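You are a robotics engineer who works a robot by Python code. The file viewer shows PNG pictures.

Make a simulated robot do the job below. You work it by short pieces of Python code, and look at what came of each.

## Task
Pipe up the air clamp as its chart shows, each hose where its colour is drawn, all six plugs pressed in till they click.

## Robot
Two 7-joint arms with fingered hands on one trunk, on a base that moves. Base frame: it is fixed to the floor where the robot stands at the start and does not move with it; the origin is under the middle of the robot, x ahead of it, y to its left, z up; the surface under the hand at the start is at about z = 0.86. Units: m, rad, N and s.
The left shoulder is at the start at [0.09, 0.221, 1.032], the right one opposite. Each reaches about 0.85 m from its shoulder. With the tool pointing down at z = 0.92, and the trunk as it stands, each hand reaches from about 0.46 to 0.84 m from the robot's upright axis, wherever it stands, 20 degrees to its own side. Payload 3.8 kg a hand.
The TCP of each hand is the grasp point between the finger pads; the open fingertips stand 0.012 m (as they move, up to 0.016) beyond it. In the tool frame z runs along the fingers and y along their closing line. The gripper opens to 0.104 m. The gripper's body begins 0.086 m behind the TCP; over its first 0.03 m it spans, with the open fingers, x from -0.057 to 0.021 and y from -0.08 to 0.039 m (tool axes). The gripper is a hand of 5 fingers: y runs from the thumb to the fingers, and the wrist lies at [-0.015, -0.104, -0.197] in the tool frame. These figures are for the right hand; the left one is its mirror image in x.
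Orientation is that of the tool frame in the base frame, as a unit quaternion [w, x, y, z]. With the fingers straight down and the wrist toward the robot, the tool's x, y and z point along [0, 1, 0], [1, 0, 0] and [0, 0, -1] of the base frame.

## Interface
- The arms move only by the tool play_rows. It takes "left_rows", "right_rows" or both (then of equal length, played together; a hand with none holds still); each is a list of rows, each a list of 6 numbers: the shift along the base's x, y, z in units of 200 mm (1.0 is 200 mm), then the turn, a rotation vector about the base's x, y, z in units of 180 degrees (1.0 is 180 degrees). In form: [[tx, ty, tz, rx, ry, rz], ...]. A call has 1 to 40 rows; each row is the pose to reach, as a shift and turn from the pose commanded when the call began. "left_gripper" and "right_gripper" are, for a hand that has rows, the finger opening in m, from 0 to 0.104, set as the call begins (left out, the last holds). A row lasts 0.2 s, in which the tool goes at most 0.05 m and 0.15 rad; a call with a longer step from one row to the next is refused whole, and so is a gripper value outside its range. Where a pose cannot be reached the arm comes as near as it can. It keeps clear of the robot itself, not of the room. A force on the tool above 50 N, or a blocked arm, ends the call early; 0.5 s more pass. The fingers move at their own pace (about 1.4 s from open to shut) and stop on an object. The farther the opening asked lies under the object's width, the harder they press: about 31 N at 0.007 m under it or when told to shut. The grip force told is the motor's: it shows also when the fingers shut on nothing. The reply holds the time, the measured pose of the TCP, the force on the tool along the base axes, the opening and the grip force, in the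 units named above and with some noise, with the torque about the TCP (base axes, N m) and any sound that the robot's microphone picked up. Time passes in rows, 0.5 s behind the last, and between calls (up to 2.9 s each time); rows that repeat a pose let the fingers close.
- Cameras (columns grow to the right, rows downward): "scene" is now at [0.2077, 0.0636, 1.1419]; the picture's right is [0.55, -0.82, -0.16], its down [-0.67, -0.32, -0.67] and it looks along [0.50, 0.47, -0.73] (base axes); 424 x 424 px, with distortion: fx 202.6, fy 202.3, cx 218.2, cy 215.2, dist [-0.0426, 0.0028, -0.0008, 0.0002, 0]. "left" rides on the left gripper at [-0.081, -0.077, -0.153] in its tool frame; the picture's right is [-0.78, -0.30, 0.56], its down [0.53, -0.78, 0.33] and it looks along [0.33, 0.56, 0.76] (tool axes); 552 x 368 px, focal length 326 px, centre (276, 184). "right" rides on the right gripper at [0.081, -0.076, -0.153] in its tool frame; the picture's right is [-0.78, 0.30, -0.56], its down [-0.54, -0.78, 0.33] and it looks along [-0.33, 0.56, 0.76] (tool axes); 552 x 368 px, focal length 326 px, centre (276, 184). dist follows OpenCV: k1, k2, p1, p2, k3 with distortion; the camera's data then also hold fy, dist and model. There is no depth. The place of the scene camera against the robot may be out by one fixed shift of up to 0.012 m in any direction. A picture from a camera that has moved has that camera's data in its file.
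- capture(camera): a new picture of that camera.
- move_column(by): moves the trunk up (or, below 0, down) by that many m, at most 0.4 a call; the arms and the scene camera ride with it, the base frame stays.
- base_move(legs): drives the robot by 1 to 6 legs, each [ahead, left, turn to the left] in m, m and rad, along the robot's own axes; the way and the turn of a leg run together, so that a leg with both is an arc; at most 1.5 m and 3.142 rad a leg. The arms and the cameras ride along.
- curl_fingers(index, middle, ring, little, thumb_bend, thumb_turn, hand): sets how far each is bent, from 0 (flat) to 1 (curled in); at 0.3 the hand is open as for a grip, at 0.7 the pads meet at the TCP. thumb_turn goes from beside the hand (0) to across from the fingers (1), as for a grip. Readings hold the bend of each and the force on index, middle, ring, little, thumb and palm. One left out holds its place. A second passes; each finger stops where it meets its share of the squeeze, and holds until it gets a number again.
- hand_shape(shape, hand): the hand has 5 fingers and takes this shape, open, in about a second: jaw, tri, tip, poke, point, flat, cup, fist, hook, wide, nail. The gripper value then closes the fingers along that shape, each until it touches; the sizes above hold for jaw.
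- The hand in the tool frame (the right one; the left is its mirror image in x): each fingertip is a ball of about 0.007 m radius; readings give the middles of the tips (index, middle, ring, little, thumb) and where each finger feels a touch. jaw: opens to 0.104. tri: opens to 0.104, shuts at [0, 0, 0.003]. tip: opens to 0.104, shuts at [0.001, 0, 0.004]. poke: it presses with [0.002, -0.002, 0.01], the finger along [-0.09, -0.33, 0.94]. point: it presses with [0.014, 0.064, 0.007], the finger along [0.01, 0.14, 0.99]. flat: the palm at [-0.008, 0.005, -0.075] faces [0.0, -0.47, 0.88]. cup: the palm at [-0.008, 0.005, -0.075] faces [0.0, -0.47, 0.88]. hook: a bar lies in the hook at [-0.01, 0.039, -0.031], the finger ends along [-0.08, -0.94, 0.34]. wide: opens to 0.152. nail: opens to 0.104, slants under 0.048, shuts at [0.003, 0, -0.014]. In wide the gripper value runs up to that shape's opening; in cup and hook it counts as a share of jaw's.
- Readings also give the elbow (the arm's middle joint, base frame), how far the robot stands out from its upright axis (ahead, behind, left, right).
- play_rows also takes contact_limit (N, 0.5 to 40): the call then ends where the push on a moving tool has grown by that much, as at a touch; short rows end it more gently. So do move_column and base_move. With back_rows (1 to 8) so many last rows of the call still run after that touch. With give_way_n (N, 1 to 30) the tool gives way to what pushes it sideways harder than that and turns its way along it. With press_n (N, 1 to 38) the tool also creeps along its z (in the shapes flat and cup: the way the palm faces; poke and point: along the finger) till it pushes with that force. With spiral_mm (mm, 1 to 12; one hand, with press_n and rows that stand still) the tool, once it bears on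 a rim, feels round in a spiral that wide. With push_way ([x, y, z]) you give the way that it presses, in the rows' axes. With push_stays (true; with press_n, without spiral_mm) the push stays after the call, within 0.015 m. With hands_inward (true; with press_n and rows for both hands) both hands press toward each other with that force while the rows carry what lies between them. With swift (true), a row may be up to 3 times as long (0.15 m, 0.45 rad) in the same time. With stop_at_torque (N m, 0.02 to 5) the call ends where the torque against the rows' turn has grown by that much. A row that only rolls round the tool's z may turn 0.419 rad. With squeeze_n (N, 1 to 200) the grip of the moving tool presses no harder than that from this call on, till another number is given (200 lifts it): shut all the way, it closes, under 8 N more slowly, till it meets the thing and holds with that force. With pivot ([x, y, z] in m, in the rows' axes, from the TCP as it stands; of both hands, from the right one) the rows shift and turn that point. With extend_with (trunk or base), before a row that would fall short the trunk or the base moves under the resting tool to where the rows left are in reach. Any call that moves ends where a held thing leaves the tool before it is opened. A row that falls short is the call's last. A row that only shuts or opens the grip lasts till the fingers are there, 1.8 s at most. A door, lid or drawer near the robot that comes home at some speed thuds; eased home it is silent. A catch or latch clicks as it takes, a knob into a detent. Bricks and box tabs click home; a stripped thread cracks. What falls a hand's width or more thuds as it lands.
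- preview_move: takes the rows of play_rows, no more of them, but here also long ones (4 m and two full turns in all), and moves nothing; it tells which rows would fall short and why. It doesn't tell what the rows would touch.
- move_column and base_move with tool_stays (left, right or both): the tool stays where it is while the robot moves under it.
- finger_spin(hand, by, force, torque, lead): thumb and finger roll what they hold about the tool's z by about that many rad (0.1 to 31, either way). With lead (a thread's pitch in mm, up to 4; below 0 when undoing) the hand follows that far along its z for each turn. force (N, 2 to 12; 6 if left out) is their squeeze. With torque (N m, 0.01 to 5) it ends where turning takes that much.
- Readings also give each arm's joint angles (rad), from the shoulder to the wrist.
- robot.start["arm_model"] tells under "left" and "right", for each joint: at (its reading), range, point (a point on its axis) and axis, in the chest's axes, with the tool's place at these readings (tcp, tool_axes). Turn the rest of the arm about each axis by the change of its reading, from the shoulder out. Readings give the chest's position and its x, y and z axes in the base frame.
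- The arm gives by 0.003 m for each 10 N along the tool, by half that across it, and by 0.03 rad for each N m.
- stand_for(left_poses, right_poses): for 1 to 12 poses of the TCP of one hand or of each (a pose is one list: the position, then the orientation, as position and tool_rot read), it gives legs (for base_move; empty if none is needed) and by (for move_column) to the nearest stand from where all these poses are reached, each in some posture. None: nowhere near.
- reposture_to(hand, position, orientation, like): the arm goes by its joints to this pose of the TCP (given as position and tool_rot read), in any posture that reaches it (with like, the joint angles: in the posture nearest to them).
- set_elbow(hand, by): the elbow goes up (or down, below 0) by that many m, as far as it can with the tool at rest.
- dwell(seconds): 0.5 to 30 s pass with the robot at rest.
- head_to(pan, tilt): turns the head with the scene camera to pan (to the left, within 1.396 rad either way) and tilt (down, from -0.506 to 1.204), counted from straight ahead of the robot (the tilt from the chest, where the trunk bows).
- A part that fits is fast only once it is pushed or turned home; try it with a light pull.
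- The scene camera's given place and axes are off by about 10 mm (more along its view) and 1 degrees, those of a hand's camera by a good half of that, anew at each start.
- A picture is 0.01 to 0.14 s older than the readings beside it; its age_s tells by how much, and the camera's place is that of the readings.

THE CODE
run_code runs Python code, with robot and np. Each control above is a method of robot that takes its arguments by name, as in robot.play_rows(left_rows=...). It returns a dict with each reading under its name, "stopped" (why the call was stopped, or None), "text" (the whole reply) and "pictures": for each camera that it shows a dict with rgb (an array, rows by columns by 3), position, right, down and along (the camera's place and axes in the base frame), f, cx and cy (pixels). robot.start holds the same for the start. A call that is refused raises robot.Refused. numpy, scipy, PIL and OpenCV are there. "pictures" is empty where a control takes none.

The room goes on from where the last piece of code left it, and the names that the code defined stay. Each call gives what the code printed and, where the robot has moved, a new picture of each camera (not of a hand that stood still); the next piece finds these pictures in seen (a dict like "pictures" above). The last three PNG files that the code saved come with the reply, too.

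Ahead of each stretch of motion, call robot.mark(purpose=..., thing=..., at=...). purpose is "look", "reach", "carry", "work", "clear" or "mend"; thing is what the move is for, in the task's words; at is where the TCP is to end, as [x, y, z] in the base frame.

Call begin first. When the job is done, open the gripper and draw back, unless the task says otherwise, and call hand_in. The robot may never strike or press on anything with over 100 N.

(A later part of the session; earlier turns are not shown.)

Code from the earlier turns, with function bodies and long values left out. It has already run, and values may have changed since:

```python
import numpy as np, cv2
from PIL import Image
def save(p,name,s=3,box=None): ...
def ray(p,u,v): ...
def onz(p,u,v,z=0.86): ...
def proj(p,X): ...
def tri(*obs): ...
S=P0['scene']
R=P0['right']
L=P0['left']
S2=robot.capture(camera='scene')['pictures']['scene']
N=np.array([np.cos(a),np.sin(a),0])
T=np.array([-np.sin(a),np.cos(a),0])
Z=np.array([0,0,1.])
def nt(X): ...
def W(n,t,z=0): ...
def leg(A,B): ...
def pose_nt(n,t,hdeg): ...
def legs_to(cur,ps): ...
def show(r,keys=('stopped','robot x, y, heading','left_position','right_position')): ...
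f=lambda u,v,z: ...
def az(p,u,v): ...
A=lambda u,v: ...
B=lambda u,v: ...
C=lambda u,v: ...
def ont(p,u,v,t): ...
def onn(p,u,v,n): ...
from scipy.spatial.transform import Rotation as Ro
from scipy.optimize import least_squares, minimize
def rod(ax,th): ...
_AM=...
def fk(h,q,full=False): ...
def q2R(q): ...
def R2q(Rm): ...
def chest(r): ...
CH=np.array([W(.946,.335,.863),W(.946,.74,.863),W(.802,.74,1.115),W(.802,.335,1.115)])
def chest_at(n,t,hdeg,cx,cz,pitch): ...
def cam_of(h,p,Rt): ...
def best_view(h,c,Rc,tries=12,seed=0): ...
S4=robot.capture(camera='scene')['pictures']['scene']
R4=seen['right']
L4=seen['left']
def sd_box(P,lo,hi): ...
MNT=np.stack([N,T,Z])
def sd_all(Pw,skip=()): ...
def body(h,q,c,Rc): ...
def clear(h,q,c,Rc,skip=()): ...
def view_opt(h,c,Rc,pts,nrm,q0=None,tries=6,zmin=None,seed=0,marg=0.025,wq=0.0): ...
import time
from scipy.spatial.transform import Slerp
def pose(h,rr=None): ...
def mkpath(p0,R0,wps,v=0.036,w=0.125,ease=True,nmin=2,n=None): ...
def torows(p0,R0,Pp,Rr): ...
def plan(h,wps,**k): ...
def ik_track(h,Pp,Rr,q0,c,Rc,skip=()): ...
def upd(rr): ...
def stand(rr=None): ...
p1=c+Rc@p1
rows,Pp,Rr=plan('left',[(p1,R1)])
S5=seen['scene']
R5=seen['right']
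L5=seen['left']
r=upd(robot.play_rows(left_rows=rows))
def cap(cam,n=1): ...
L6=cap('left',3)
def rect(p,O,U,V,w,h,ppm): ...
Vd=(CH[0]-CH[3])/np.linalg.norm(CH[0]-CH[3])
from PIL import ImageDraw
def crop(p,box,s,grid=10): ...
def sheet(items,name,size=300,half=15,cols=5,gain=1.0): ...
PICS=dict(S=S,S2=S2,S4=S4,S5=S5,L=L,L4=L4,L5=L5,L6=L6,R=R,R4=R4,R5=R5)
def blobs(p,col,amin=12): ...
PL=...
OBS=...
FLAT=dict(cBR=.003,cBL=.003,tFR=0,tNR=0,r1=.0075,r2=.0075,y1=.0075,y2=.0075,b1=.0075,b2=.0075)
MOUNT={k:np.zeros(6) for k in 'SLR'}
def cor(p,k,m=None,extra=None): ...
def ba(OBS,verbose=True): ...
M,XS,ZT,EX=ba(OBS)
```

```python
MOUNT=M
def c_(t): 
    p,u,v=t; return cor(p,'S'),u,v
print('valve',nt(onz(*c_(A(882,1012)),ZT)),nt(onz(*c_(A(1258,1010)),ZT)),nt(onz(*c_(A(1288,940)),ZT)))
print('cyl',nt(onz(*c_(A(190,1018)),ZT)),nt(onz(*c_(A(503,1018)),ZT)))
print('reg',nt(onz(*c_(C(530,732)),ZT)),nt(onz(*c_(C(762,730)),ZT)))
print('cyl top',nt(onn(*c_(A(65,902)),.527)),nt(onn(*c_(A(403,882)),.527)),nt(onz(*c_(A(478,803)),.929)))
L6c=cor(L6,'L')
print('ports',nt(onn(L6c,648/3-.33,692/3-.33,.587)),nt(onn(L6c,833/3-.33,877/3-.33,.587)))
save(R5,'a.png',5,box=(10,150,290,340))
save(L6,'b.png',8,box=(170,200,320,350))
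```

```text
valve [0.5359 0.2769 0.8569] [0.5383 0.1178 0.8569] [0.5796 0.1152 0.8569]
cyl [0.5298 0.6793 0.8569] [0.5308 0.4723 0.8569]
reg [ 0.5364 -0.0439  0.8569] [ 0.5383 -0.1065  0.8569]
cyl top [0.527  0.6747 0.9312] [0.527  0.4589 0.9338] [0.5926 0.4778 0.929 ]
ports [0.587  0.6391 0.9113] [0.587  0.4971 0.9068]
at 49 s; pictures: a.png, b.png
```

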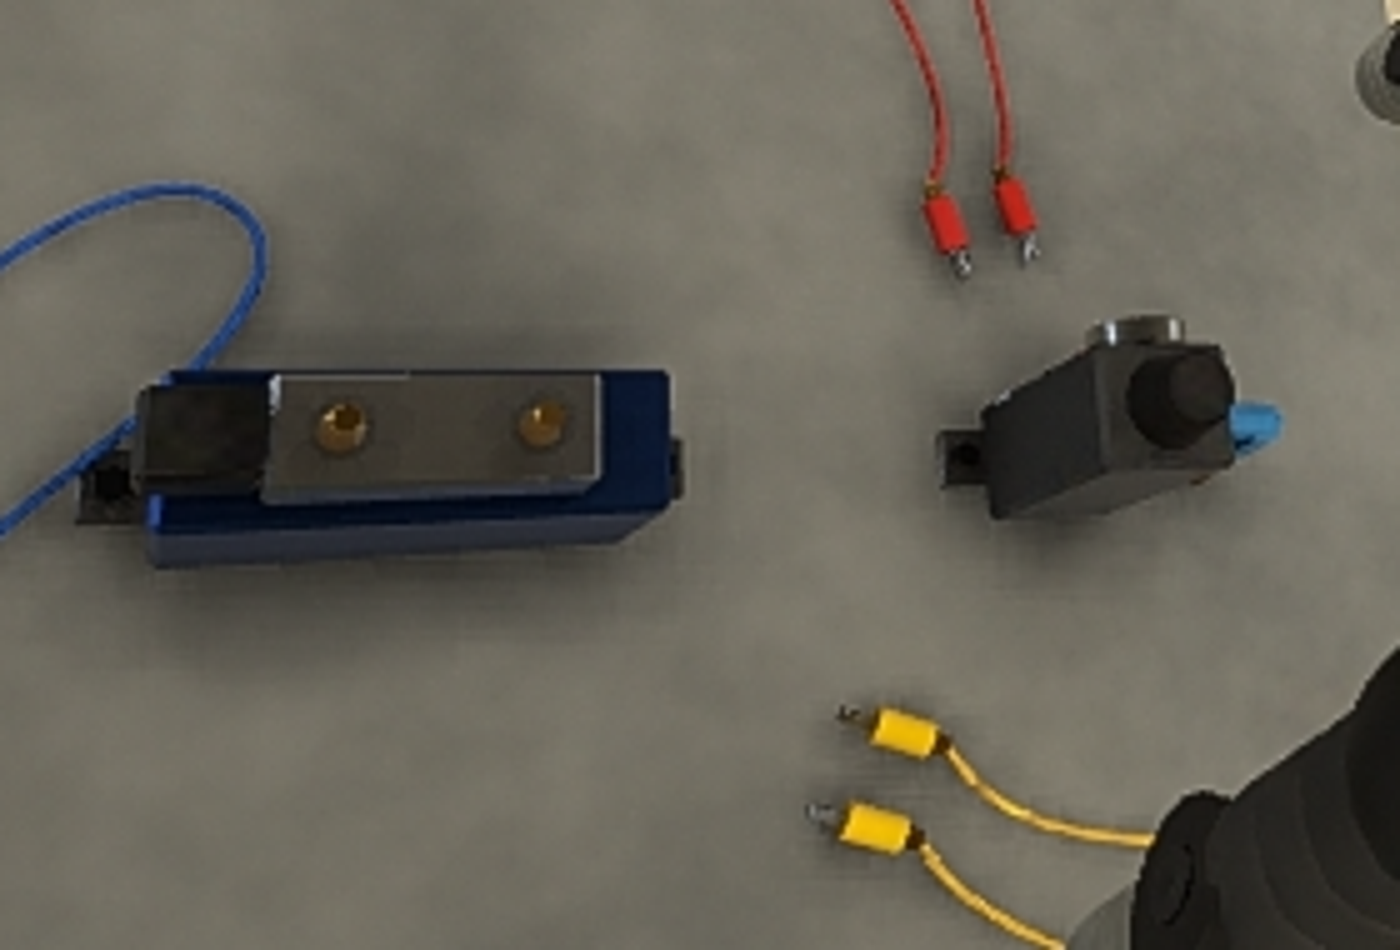

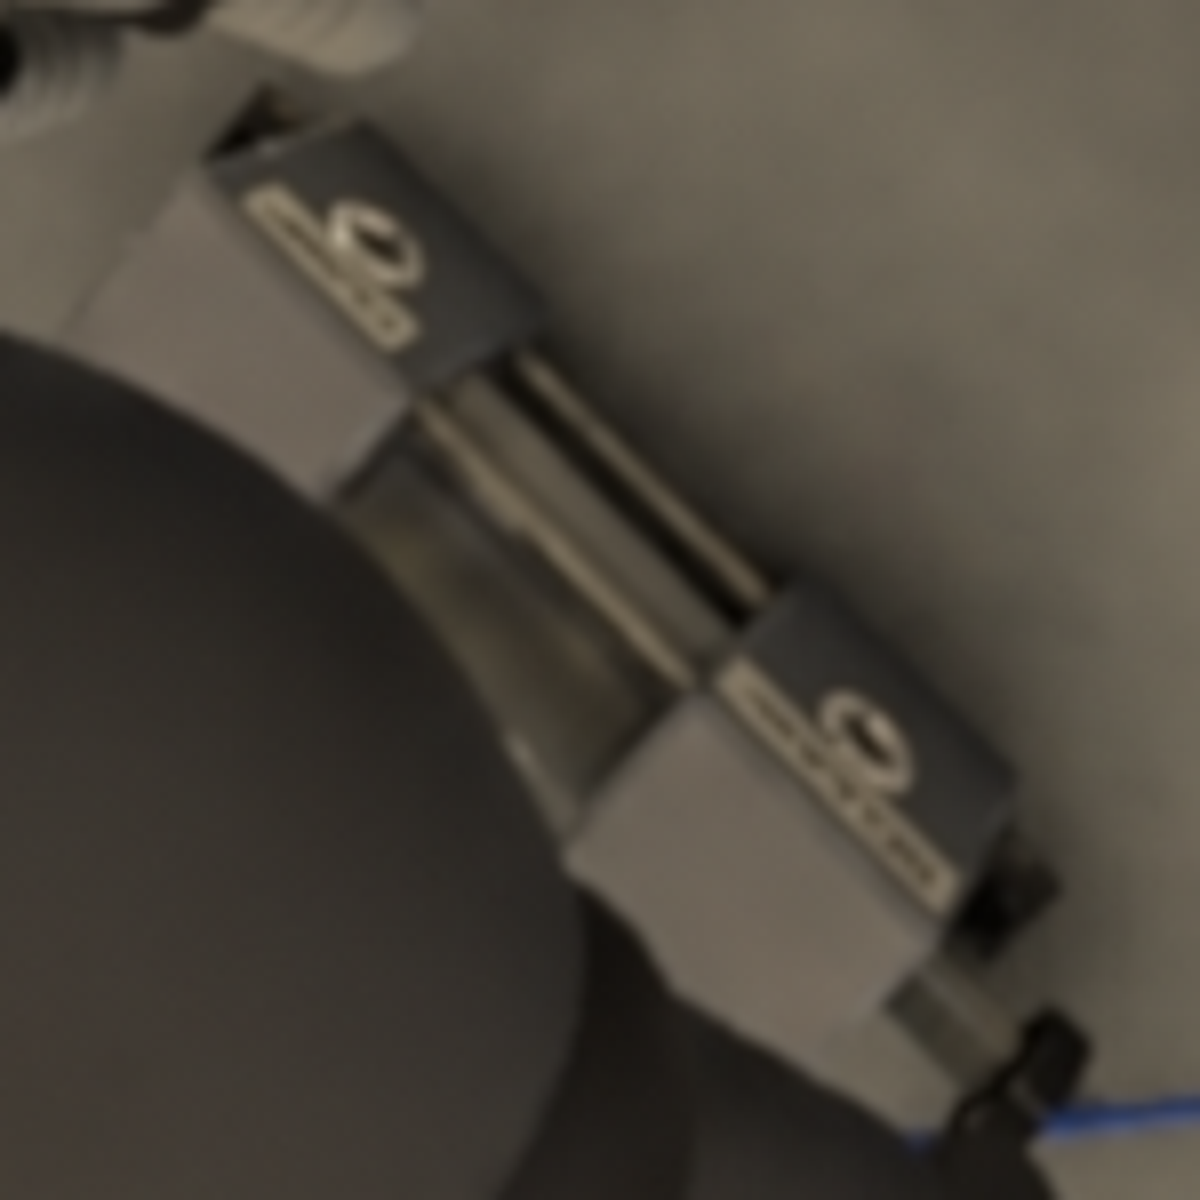

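```python
BOX=dict(table=([.268,-2.3,.82],[.985,2.8,.857]),cyl=([.527,.41,.8],[.595,.70,.935]),valve=([.533,.112,.8],[.585,.285,.975]),reg=([.533,-.16,.8],[.605,-.04,1.015]),nb=([.3,.95,.8],[.7,1.4,1.12]))
def sd_all(Pw,skip=()):
    P=np.atleast_2d(Pw)@MNT.T
    ds=[sd_box(P,*b) for k,b in BOX.items() if k not in skip]
    dch=np.maximum(sd_box(P,[.803,.352,.8],[.96,.778,1.126]),P[:,0]*.868+P[:,2]*.497-1.263)
    dg=np.minimum(sd_box(P,[.785,.42,.8],[.86,.45,1.06]),sd_box(P,[.785,.68,.8],[.86,.71,1.06]))
    return np.min(ds+[dch,dg],0)
c,Rc=chest(r);qL=np.array(r['left_joint angles'])
qa,inf=view_opt('left',c,Rc,[W(.59,.46,.87),W(.59,.67,.87),W(.59,.46,.93),W(.59,.67,.93)],N,q0=qL,wq=0.05,tries=4,marg=.04);print(qa,inf)
qb,inf=view_opt('left',c,Rc,[W(.585,.12,.86),W(.585,.28,.86),W(.585,.12,.93),W(.585,.28,.93)],N,q0=qa,wq=0.05,tries=4,marg=.04);print(qb,inf)
def fkw(h,q,c,Rc): p,Rt=fk(h,q);return c+Rc@p,Rc@Rt
pa,Ra=fkw('left',qa,c,Rc);pb,Rb=fkw('left',qb,c,Rc);print(MNT@Ra,MNT@Rb)
```

```text
[-1.0319  2.4456  0.089   1.1298  2.6081 -1.6923  1.8814] {'cam': array([0.7295, 0.5609, 1.0747]), 'tcp': array([0.5571, 0.5562, 1.0014]), 'pxmm': np.float64(0.9096309249080887), 'pen': np.float64(0.00019570380976698744), 'cl': np.float64(0.03789527286391504)}
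[-1.0319  2.4456  0.456   1.3308  2.7423 -1.1455  1.8041] {'cam': array([0.7165, 0.3687, 1.1253]), 'tcp': array([0.5769, 0.3197, 1.0102]), 'pxmm': np.float64(0.43385884260324786), 'pen': np.float64(0.0), 'cl': np.float64(0.03984057303924246)}
[[-0.7433 -0.3644 -0.561 ]
 [-0.1224  0.8985 -0.4215]
 [ 0.6577 -0.2446 -0.7125]] [[-0.9131 -0.071  -0.4015]
 [ 0.294   0.5676 -0.769 ]
 [ 0.2825 -0.8202 -0.4974]]
at 49 s; pictures: none, as the robot has not moved
```

```python
p0,R0=pose('left')
pa2=pa+0.015*Z
mid=(W(.60,.55,1.14),Slerp([0,1],Ro.from_matrix([R0,Ra]))(.6).as_matrix())
rows,Pp,Rr=plan('left',[mid,(pa2,Ra)],v=.03)
print(len(rows));pv=robot.preview_move(left_rows=rows);print(pv['text'])
tr=ik_track('left',Pp,Rr,qL,c,Rc);print([round(o[2],3) for o in tr],max(o[1] for o in tr),tr[-1][0])
if min(o[2] for o in tr)>.03 and 'every row' in pv['text']:
    robot.mark(purpose="look",thing="cylinder ports CLAMP and RELEASE",at=list(pa2))
    r=upd(robot.play_rows(left_rows=rows));show(r,('stopped','left_position','left_joint angles','chest position','left_contact_force'))
    L7=cap('left',4);save(L7,'l.png',3)
```

```text
13
every row is in reach
left fingertips at the last pose, as now bent (base frame): [[0.26, 0.769, 0.997], [0.248, 0.762, 1.007], [0.238, 0.758, 1.021], [0.237, 0.762, 1.045], [0.337, 0.687, 1.03]]
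[np.float64(0.074), np.float64(0.089), np.float64(0.109), np.float64(0.13), np.float64(0.146), np.float64(0.15), np.float64(0.126), np.float64(0.101), np.float64(0.076), np.float64(0.053), np.float64(0.04), np.float64(0.04), np.float64(0.039)] 0.0001754207772254057 [-1.0306  2.294   0.3279  1.1474  2.3928 -1.7968  1.9983]
stopped None
left_position [0.2946, 0.7291, 1.0168]
left_joint angles [-1.03, 2.3, 0.318, 1.143, 2.402, -1.794, 1.986]
chest position [-0.1469, 0.3459, 1.2736]
left_contact_force [0.5, 0.5, -0.5]
at 52 s; pictures: scene, left, l.png
```

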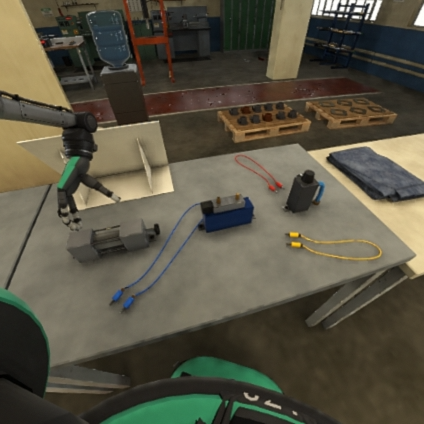

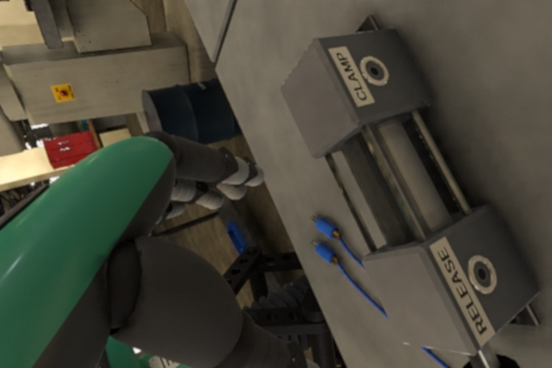

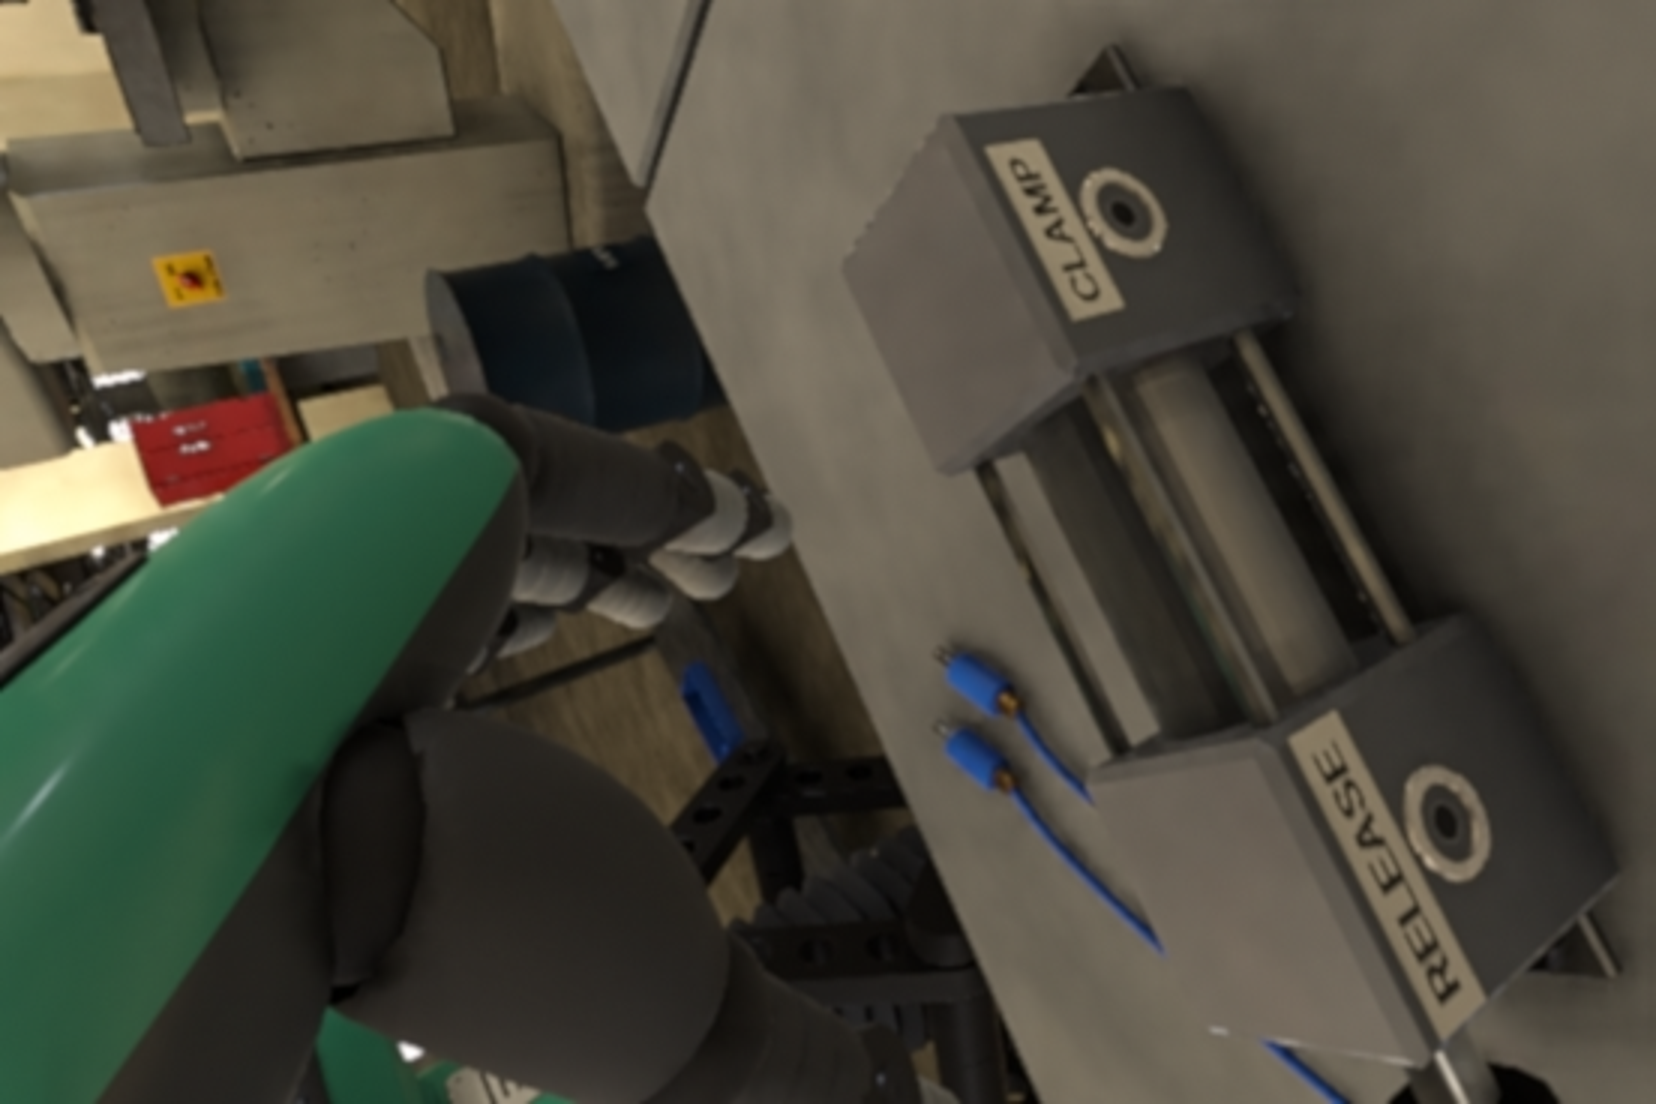

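```python
S7=seen['scene']
p0,R0=pose('left')
rows,Pp,Rr=plan('left',[(p0+.04*Z-.005*N,R0)])
robot.mark(purpose="look",thing="valve ports P, A and B",at=list(p0+.04*Z-.36*T))
r=upd(robot.play_rows(left_rows=rows))
L8=cap('left',3)
c,Rc=chest(r);qL=np.array(r['left_joint angles'])
cl=[round(clear('left',qL,c-s*T,Rc).min(),3) for s in np.arange(0,.41,.04)];print(cl)
if min(cl)>.035:
    r=upd(robot.base_move(legs=legs_to(r['robot x, y, heading'],[pose_nt(0.015,0.02,-30.3)])))
    show(r,('stopped','cut short','left_position','left_contact_force'));print(stand())
    L9=cap('left',4);save(L9,'l.png',3)
```

```text
[np.float64(0.044), np.float64(0.044), np.float64(0.044), np.float64(0.044), np.float64(0.044), np.float64(0.044), np.float64(0.051), np.float64(0.066), np.float64(0.054), np.float64(0.054), np.float64(0.054)]
stopped None
cut short None
left_position [0.4326, 0.4134, 1.0571]
left_contact_force [0.1, 0.3, 0.1]
[  0.0309   0.0167 -29.9328]
at 56 s; pictures: scene, right, left, l.png
```

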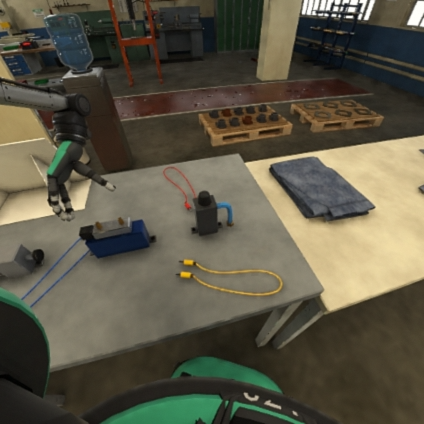

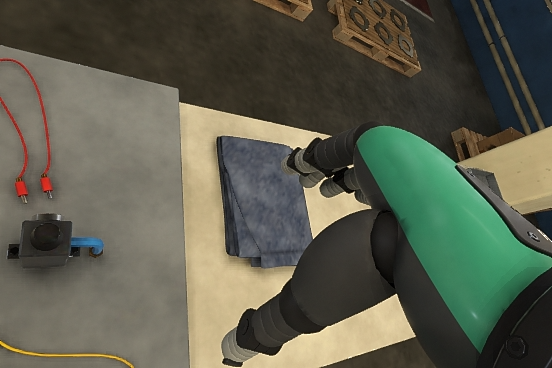

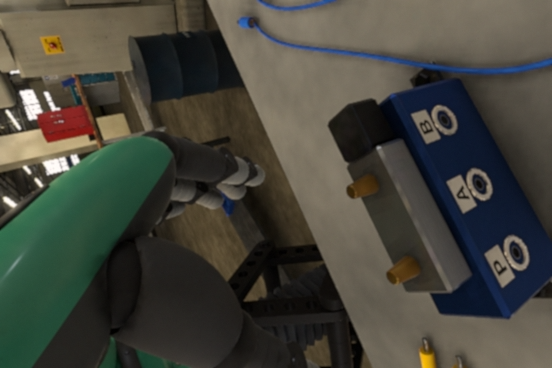

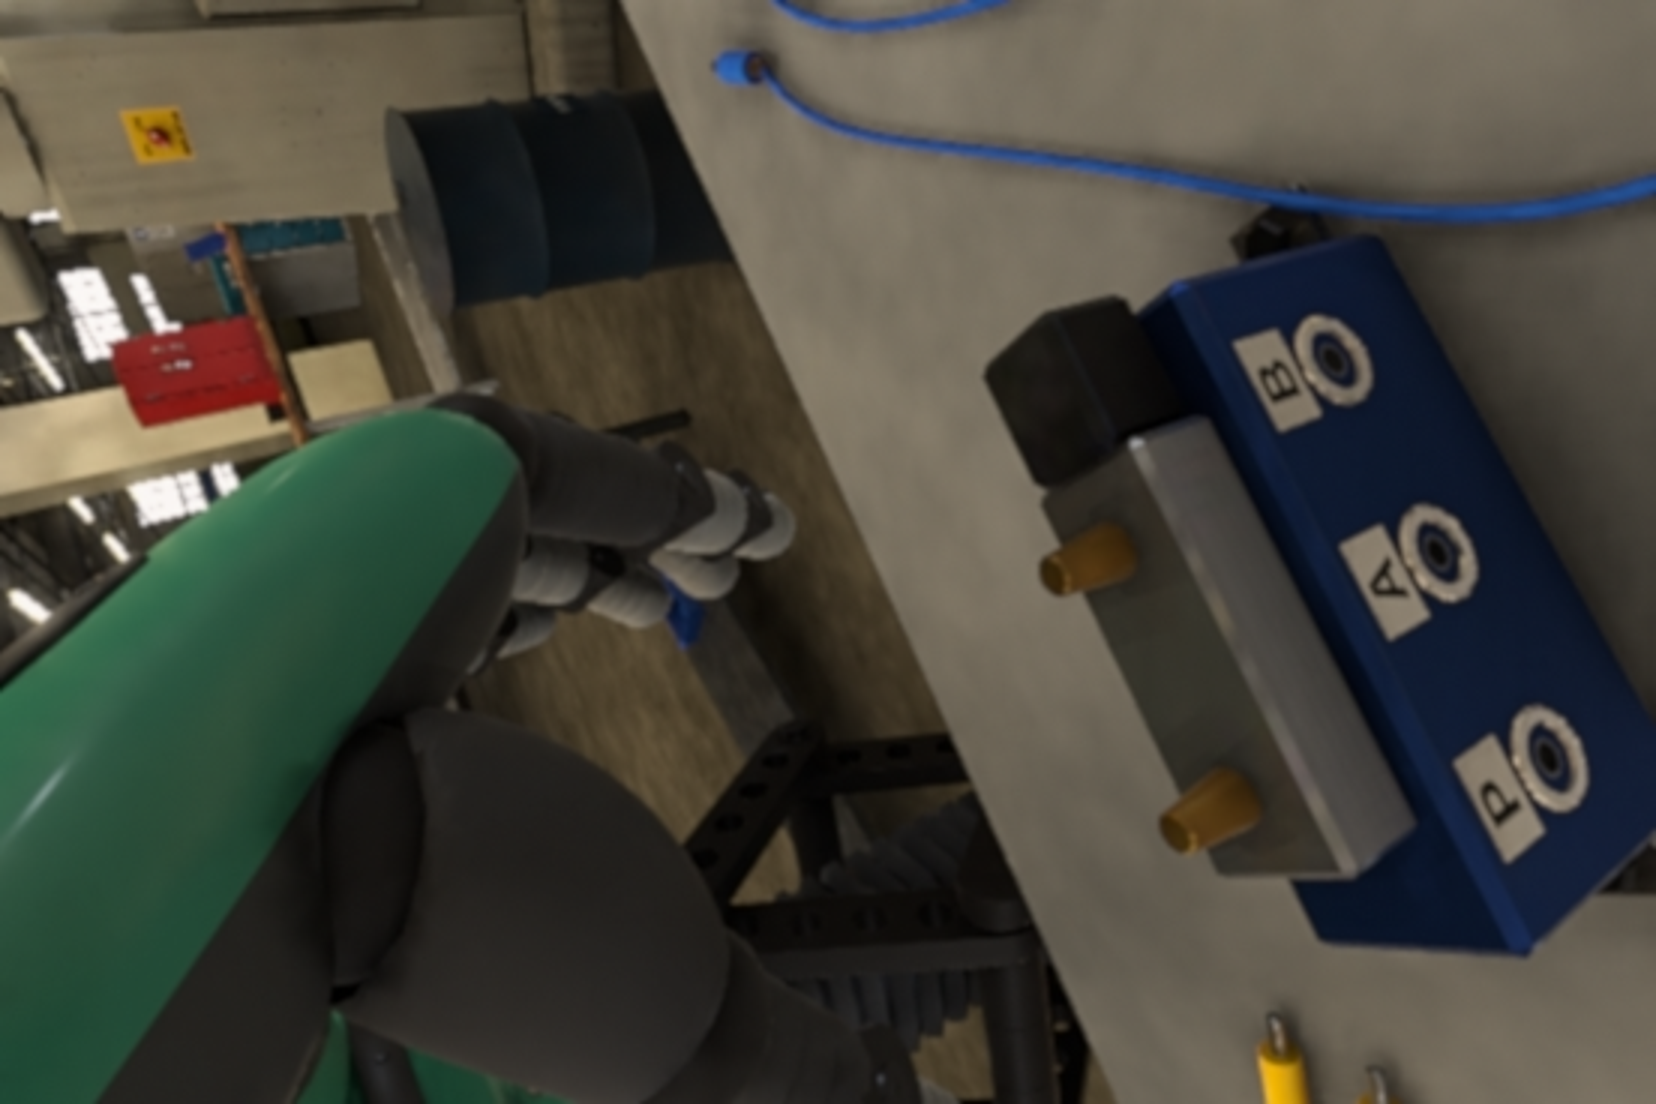

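```python
S9=seen['scene'];R9=cap('right',3)
c,Rc=chest(r);qL=np.array(r['left_joint angles'])
def view_opt2(h,c,Rc,pts,main,q0,marg=.035,wq=.05):
    m=_AM[h];pts=np.array(pts)
    def cost(q,info=False):
        p,Rt=fk(h,q);o,Rk=cam_of(h,c+Rc@p,Rc@Rt)
        k=(pts-o)@Rk;k/=np.linalg.norm(k,axis=1)[:,None];pen=0
        for nn in ([0,1,.50],[0,-1,.50],[-1,0,.78],[.85,-.53,.0]):
            nn=np.array(nn)/np.linalg.norm(nn);pen+=np.sum(np.minimum(k@nn,0)**2)
        d=main-o;D=np.linalg.norm(d);res=-(d@N)/D/max(D,.2);cl=clear(h,q,c,Rc)
        if info:return dict(cam=nt(o),tcp=nt(c+Rc@p),pxmm=res*.326,pen=pen,cl=cl.min())
        return -res+100*pen+3000*np.sum(np.minimum(cl-marg,0)**2)+wq*np.sum((q-q0)**2)
    bd=[(l+.12,u-.12) for l,u in m['rng']];bd[3]=(.5,2.4)
    s=minimize(cost,q0,bounds=bd,method='L-BFGS-B');return s.x,cost(s.x,True)
q3,inf=view_opt2('left',c,Rc,[W(.595,-.105,.87),W(.595,-.075,.94),W(.585,.15,.9),W(.585,.2,.9)],W(.595,-.075,.897),qL);print(q3,inf)
p3,R3_=fkw('left',q3,c,Rc)
p0,R0=pose('left')
rows,Pp,Rr=plan('left',[(p3,R3_)],v=.03)
pv=robot.preview_move(left_rows=rows);print(len(rows),pv['text'])
tr=ik_track('left',Pp,Rr,qL,c,Rc);print(np.array([o[2] for o in tr]),max(o[1] for o in tr),tr[-1][0])
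```

```text
[-1.0319  2.4456  0.4732  1.2057  2.6319 -1.4204  1.7865] {'cam': array([0.7404, 0.0475, 1.1437]), 'tcp': array([0.59  , 0.0277, 1.0337]), 'pxmm': np.float64(0.4887344184066113), 'pen': np.float64(1.3418489875646545e-06), 'cl': np.float64(0.034502838118924115)}
9 every row is in reach
left fingertips at the last pose, as now bent (base frame): [[0.517, 0.289, 0.989], [0.501, 0.288, 0.994], [0.486, 0.291, 1.002], [0.477, 0.304, 1.021], [0.551, 0.219, 1.076]]
[0.0498 0.0427 0.0357 0.0289 0.0224 0.0161 0.0188 0.031  0.0346] 0.00013893143528727312 [-1.0999  2.3643  0.6475  1.2064  2.4873 -1.4673  1.859 ]
at 56 s; pictures: scene
```

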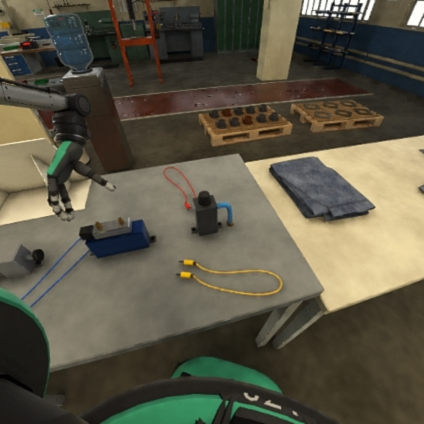

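```python
p3b=p3+.008*Z+.008*N
mid=((p0+p3b)/2+.018*Z+.01*N,Slerp([0,1],Ro.from_matrix([R0,R3_]))(.5).as_matrix())
rows,Pp,Rr=plan('left',[mid,(p3b,R3_)],v=.03)
pv=robot.preview_move(left_rows=rows);print(len(rows),pv['text'])
tr=ik_track('left',Pp,Rr,qL,c,Rc);print(np.array([o[2] for o in tr]))
if min(o[2] for o in tr)>.028 and 'every row' in pv['text']:
    robot.mark(purpose="look",thing="regulator port OUT",at=list(p3b))
    r=upd(robot.play_rows(left_rows=rows));show(r,('stopped','left_position','left_joint angles','chest position','left_contact_force'))
    L10=cap('left',4);save(L10,'l.png',3)
```

```text
9 every row is in reach
left fingertips at the last pose, as now bent (base frame): [[0.525, 0.292, 0.997], [0.508, 0.291, 1.002], [0.493, 0.294, 1.01], [0.484, 0.307, 1.029], [0.558, 0.222, 1.084]]
[0.0548 0.0551 0.0533 0.0502 0.0455 0.0373 0.032  0.0383 0.0405]
stopped None
left_position [0.5387, 0.2603, 1.0419]
left_joint angles [-1.08, 2.398, 0.604, 1.168, 2.534, -1.484, 1.827]
chest position [-0.0038, 0.0294, 1.2745]
left_contact_force [0.6, -0.5, 0.4]
at 58 s; pictures: scene, left, l.png
```

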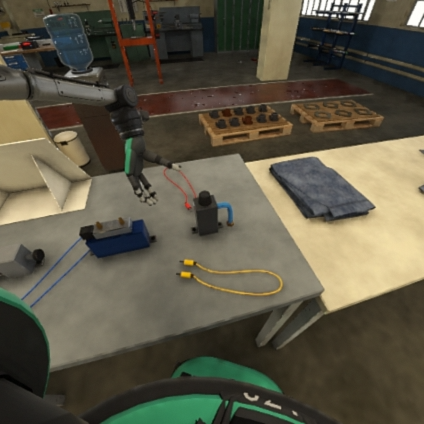

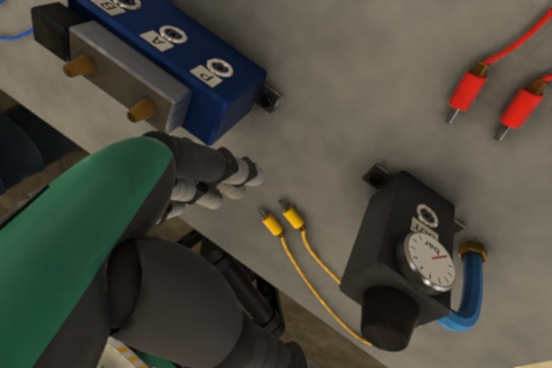

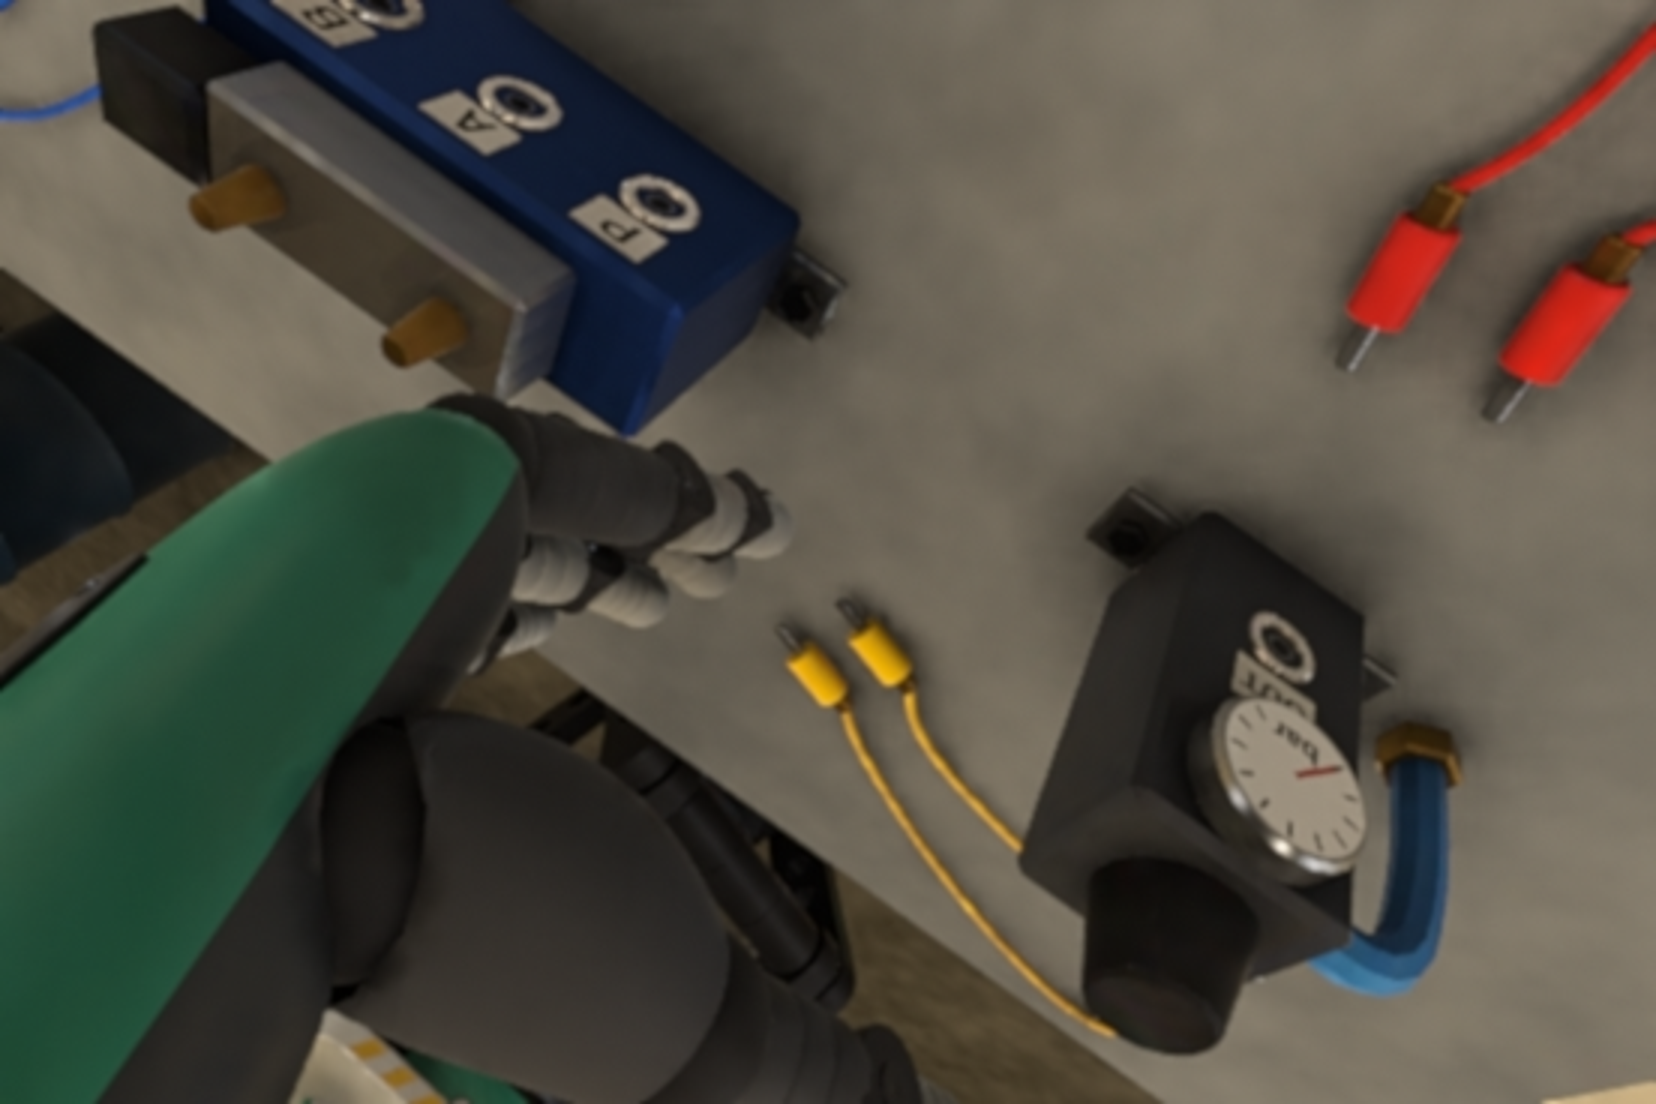

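```python
S10=seen['scene']
PICS.update(L7=L7,L8=L8,L9=L9,L10=L10,R9=R9,S9=S9)
t3=lambda u,v:((u+.5)/3-.5,(v+.5)/3-.5)
NEW=[('CL','L7',*t3(1122,212)),('RE','L7',*t3(1446,823)),('CL','L6',170+374/8-.44,200+243/8-.44),('RE','L6',170+866/8-.44,200+741/8-.44),
('B','L9',*t3(1333,359)),('A','L9',*t3(1436,552)),('P','L9',*t3(1549,758)),('A','L10',*t3(519,103)),('P','L10',*t3(660,202)),('OUT','L10',*t3(1281,647)),
('s1','L9',*t3(1055,574)),('s2','L9',*t3(1179,833)),('s1','L10',*t3(205,211)),('s2','L10',*t3(397,348)),('s1','R5',10+347/5-.4,150+415/5-.4),('s2','R5',10+551/5-.4,150+414/5-.4),
('b1','L7',*t3(980,682)),('b2','L7',*t3(975,756)),('b2','L9',*t3(738,68)),('y1','L10',*t3(880,652)),('y2','L10',*t3(816,676)),('r1','L10',*t3(1404,275)),('r2','L10',*t3(1565,326)),('r1','R9',22,187),('r2','R9',46,184)]
for n in ('CL','RE'):
    X=tri(*[(cor(PICS[k],k[0]),u,v) for m,k,u,v in NEW if m==n]);print(n,nt(X[0]),X[1]);NEW.append((n,'L8',*proj(cor(L8,'L'),X[0])[0]))
for n in ('b1','b2'):
    X=onz(cor(L7,'L'),*[o[2:] for o in NEW if o[0]==n and o[1]=='L7'][0],.8645)
    for k in ('L8','R4','S4','S5'): 
        uv=proj(cor(PICS[k],k[0]),X)[0]
        if uv[0]>3: NEW.append((n,k,*uv))
sheet([(n+' '+k,PICS[k],u,v) for n,k,u,v in NEW],'a.png',size=210,half=15,cols=7,gain=1.4)
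save(L10,'b.png',8,box=(400,40,552,160))
```

```text
CL [0.5831 0.6399 0.9022] [0.0009626592925135112, 0.0009626592925135583]
RE [0.5881 0.4964 0.9083] [3.052289064274784e-05, 3.052289064270091e-05]
at 58 s; pictures: a.png, b.png
```

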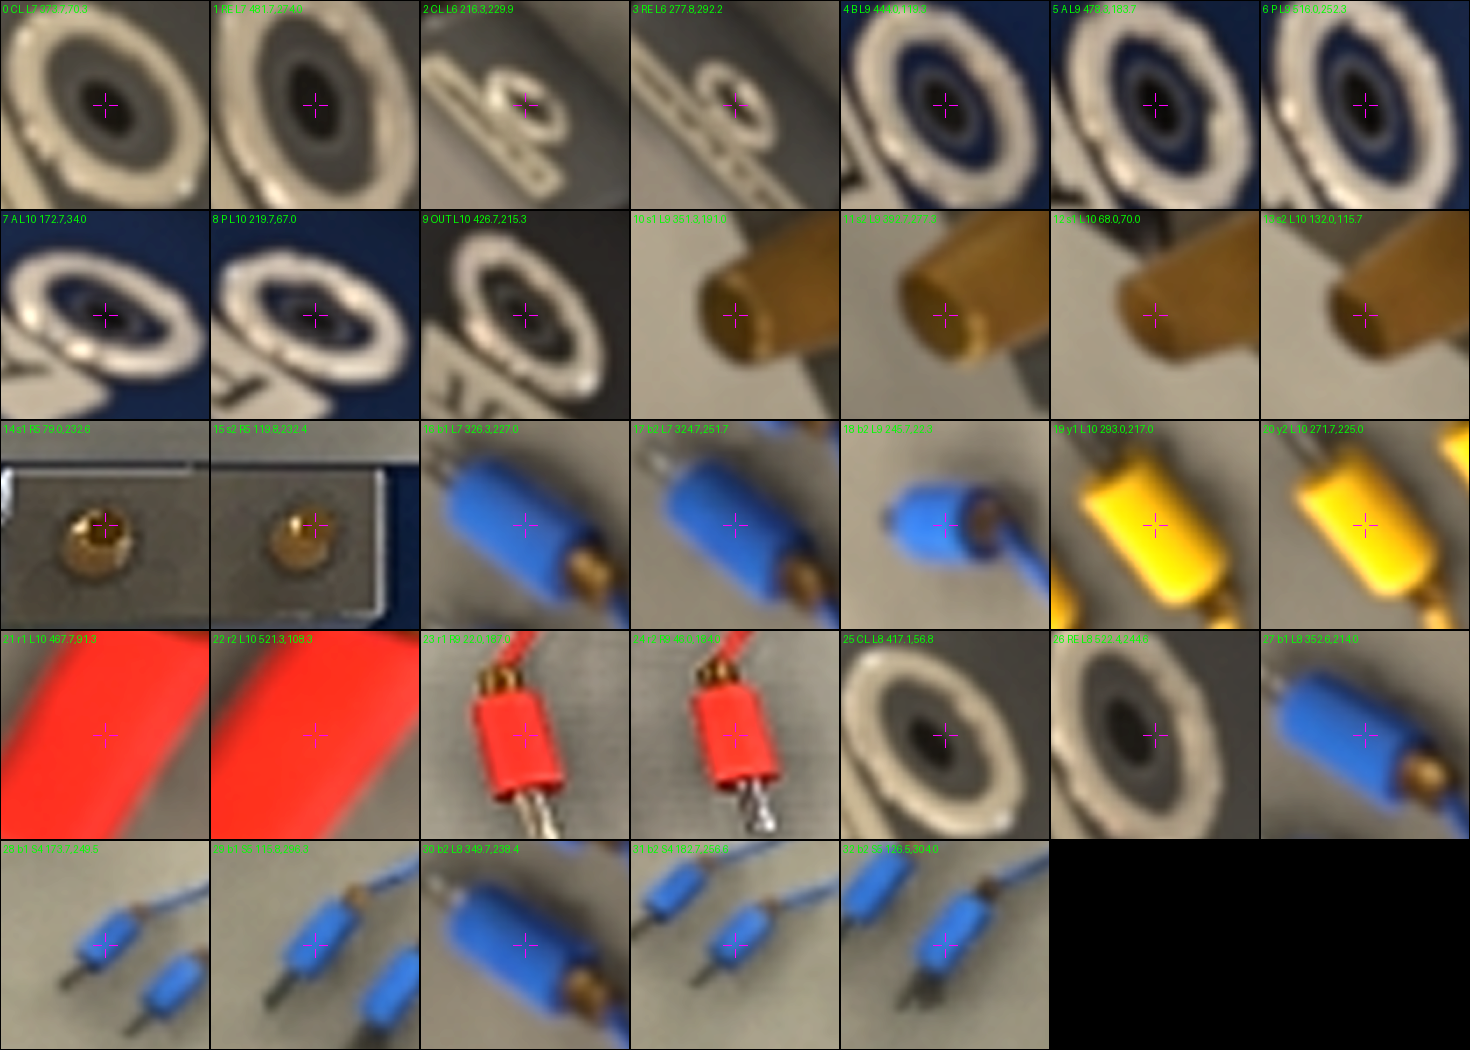

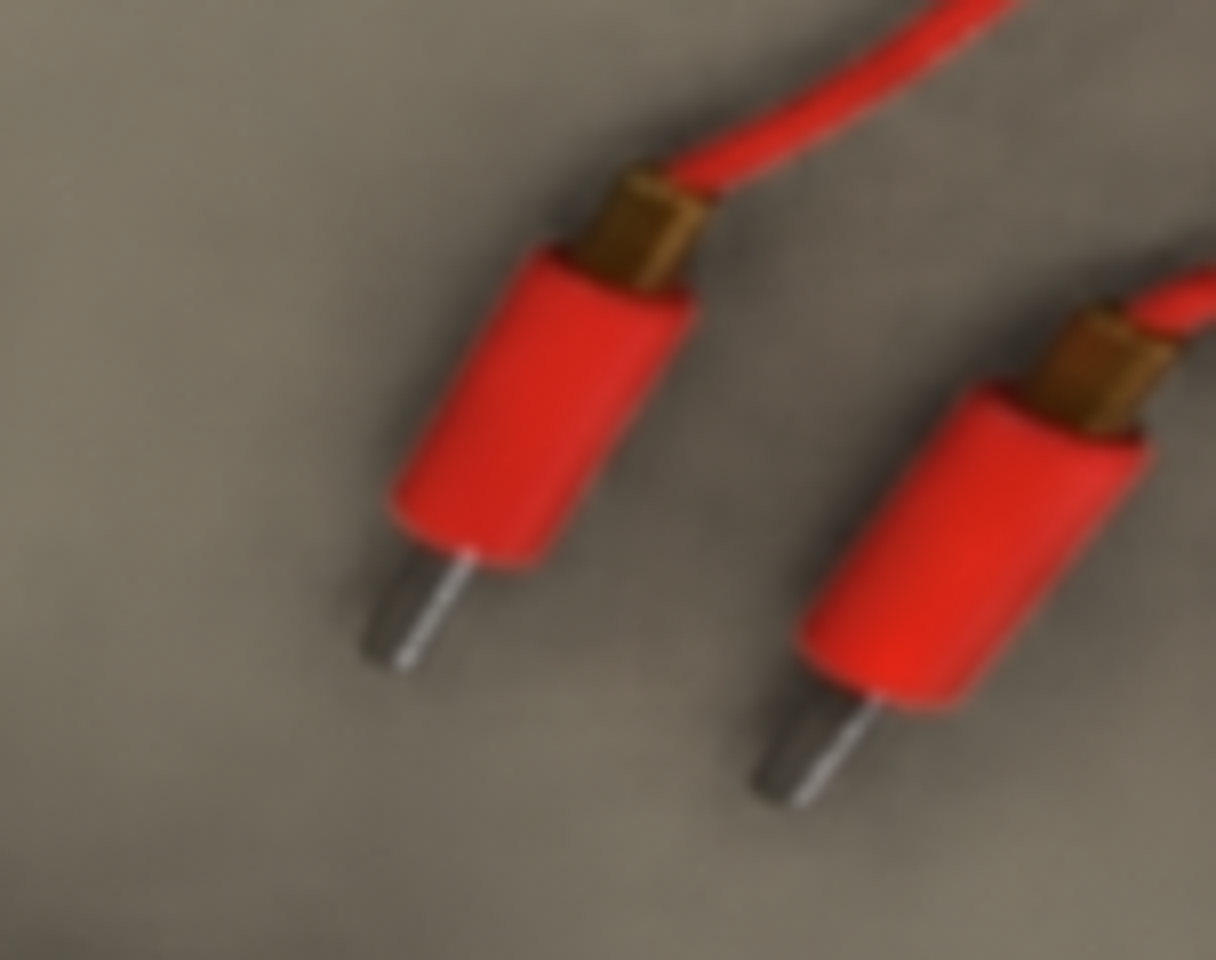

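```python
ADJ={0:(.1,.3),1:(0,-.2),4:(.2,.2),5:(.3,-.2),7:(.2,.1),8:(.3,.1),9:(.2,0),10:(-.3,.2),11:(-.8,0),12:(-.5,.2),13:(-.5,.2),14:(.1,.3),15:(.2,.2),16:(0,.9),17:(.2,.6),18:(0,-.2),19:(0,.6),20:(0,-.2),23:(-1,1),24:(0,.2),25:(-1.7,.4),26:(-3.3,-.3),27:(-1.2,.6),28:(.3,-.6),29:(.5,-.9),30:(-.8,.5),31:(.5,-1.2),32:(1.5,-2)}
NEW2=[(n,k,u+ADJ.get(i,(0,0))[0],v+ADJ.get(i,(0,0))[1]) for i,(n,k,u,v) in enumerate(NEW)]
NEW2[21]=('r1','L10',400+545/8-.44,40+405/8-.44);NEW2[22]=('r2','L10',400+974/8-.44,40+546/8-.44)
NEW2+=[('tFR','R9',179,88),('tFR','S9',238.5,153.5)]
def ba2(OBS,verbose=True,prior=None):
    names=sorted({o[0] for o in OBS});pk=sorted({o[1] for o in OBS});ix={n:i for i,n in enumerate(names)}
    X0=[]
    for n in names:
        ob=[(cor(PICS[k],k[0]),u,v) for m,k,u,v in OBS if m==n]
        X0.append(tri(*ob)[0] if len(ob)>1 else onz(*ob[0],.9))
    x0=np.r_[MOUNT['S'],MOUNT['L'],MOUNT['R'],.857,-.25,-.25,np.zeros(6*len(pk)),np.ravel(X0)]
    sg=np.array([.004]*3+[.008]*3);grp={k:[j for j,o in enumerate(OBS) if o[1]==k] for k in pk};UV=np.array([o[2:] for o in OBS])
    def res(x,parts=False):
        M={k:x[6*i:6*i+6] for i,k in enumerate('SLR')};E=x[21:21+6*len(pk)].reshape(-1,6);X=x[21+6*len(pk):].reshape(-1,3)
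        e=np.zeros((len(OBS),2))
        for i,k in enumerate(pk):
            e[grp[k]]=proj(cor(PICS[k],k[0],M[k[0]],E[i]),X[[ix[OBS[j][0]] for j in grp[k]]])+x[19:21]-UV[grp[k]]
        if parts:return M,E,X,e
        g=lambda n:X[ix[n]]
        con=[(g(n)[2]-g('A')[2])/.0007 for n in('P','B','CL','RE','OUT')]+[(g(n)-g('A'))@N/.0005 for n in 'PB']+[(g('CL')-g('RE'))@N/.0007]
        return np.r_[e.ravel()/.5,M['S']/sg/1.7,M['L']/sg,M['R']/sg,(x[19:21]+.25)/.25,(E/([.0008]*3+[.002]*3)).ravel(),[(X[i,2]-x[18]-FLAT[n])/.0007 for i,n in enumerate(names) if n in FLAT],con]
    s=least_squares(res,x0,loss='soft_l1',x_scale='jac',max_nfev=25)
    M,E,X,e=res(s.x,True);cov=np.linalg.pinv(s.jac.T@s.jac);sd=np.sqrt(np.diag(cov))
    if verbose:
        print('table z',s.x[18],sd[18],'pp',s.x[19:21],'rms',np.sqrt((e**2).mean()))
        for i,k in enumerate('SLR'):print(k,M[k],sd[6*i:6*i+6])
        for i,(n,x) in enumerate(zip(names,X)):print(n,nt(x),sd[21+6*len(pk)+3*i:][:3])
        for o,ee in zip(OBS,e):
            if np.abs(ee).max()>1.0:print(o,ee)
    return M,dict(zip(names,X)),s.x[18],dict(zip(pk,E))
OBS2=OBS+NEW2
t0=time.time();M,XS,ZT,EX=ba2(OBS2);MOUNT=M;print(time.time()-t0)
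Lc=cor(L10,'L',extra=EX['L10'])
b8=lambda u,v:nt(onz(Lc,400+u/8-.2,40+v/8-.2,ZT+.0075))
for q in [(388,660),(462,545),(622,275),(670,188),(392,505),(540,563),(538,245),(697,305)]:print(q,b8(*q))
for q in [(1210,513),(1363,615),(800,222)]:print(nt(onz(Lc,*t3(*q),ZT)))
```

```text
table z 0.8591449075173602 0.001959774789960057 pp [-0.2147 -0.2569] rms 0.22667059741318027
S [-0.0073 -0.002  -0.0035  0.005  -0.0112 -0.0067] [0.0018 0.0023 0.0015 0.0025 0.0022 0.002 ]
L [ 0.0036 -0.0041  0.0084  0.0073 -0.003  -0.0078] [0.0018 0.0013 0.0013 0.0027 0.0026 0.0019]
R [-0.003   0.0016 -0.0056  0.0022  0.0033 -0.0009] [0.003  0.0026 0.0022 0.0035 0.0038 0.0028]
A [0.5872 0.1979 0.9046] [0.001  0.0011 0.0023]
B [0.5871 0.2474 0.9047] [0.0011 0.0012 0.0023]
CL [0.5844 0.6396 0.9048] [0.0013 0.0011 0.0023]
OUT [ 0.5893 -0.072   0.9046] [0.0012 0.0019 0.0024]
P [0.5875 0.1478 0.9044] [0.001  0.0012 0.0023]
RE [0.5848 0.4953 0.9043] [0.001  0.0012 0.0023]
b1 [0.3889 0.5503 0.8666] [0.0013 0.0013 0.002 ]
b2 [0.3622 0.5222 0.8668] [0.0012 0.0013 0.002 ]
cBL [0.7655 0.7756 0.862 ] [0.0013 0.0014 0.002 ]
cBR [0.7717 0.3543 0.8618] [0.0011 0.0013 0.002 ]
cTL [0.8073 0.7761 1.1245] [0.0014 0.0016 0.0021]
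cTR [0.813  0.3551 1.1243] [0.0012 0.0013 0.0019]
r1 [ 0.6761 -0.0265  0.8671] [0.001  0.0014 0.002 ]
r2 [ 0.6874 -0.0633  0.867 ] [0.001  0.0015 0.0021]
s1 [0.5587 0.2275 0.9834] [0.0011 0.0012 0.0019]
s2 [0.559  0.1678 0.9834] [0.0011 0.0012 0.002 ]
tFR [ 0.9851 -0.3284  0.859 ] [0.0029 0.0023 0.0021]
tNR [ 0.2711 -0.3256  0.859 ] [0.002  0.0028 0.0021]
y1 [0.4441 0.007  0.8666] [0.0012 0.0015 0.002 ]
y2 [0.408  0.0216 0.8666] [0.0012 0.0015 0.002 ]
('b2', 'S5', np.float64(128.01213993910062), np.float64(302.0221074899534)) [-1.0053  0.5202]
11.65454363822937
(388, 660) [ 0.6487 -0.0349  0.8666]
(462, 545) [ 0.6617 -0.0312  0.8666]
(622, 275) [ 0.6883 -0.0227  0.8666]
(670, 188) [ 0.6959 -0.02    0.8666]
(392, 505) [ 0.6609 -0.0235  0.8666]
(540, 563) [ 0.6645 -0.0378  0.8666]
(538, 245) [ 0.6863 -0.0153  0.8666]
(697, 305) [ 0.6898 -0.0295  0.8666]
[ 0.5844 -0.0429  0.8591]
[ 0.587  -0.1015  0.8591]
[0.5826 0.1203 0.8591]
at 58 s; pictures: none, as the robot has not moved
```

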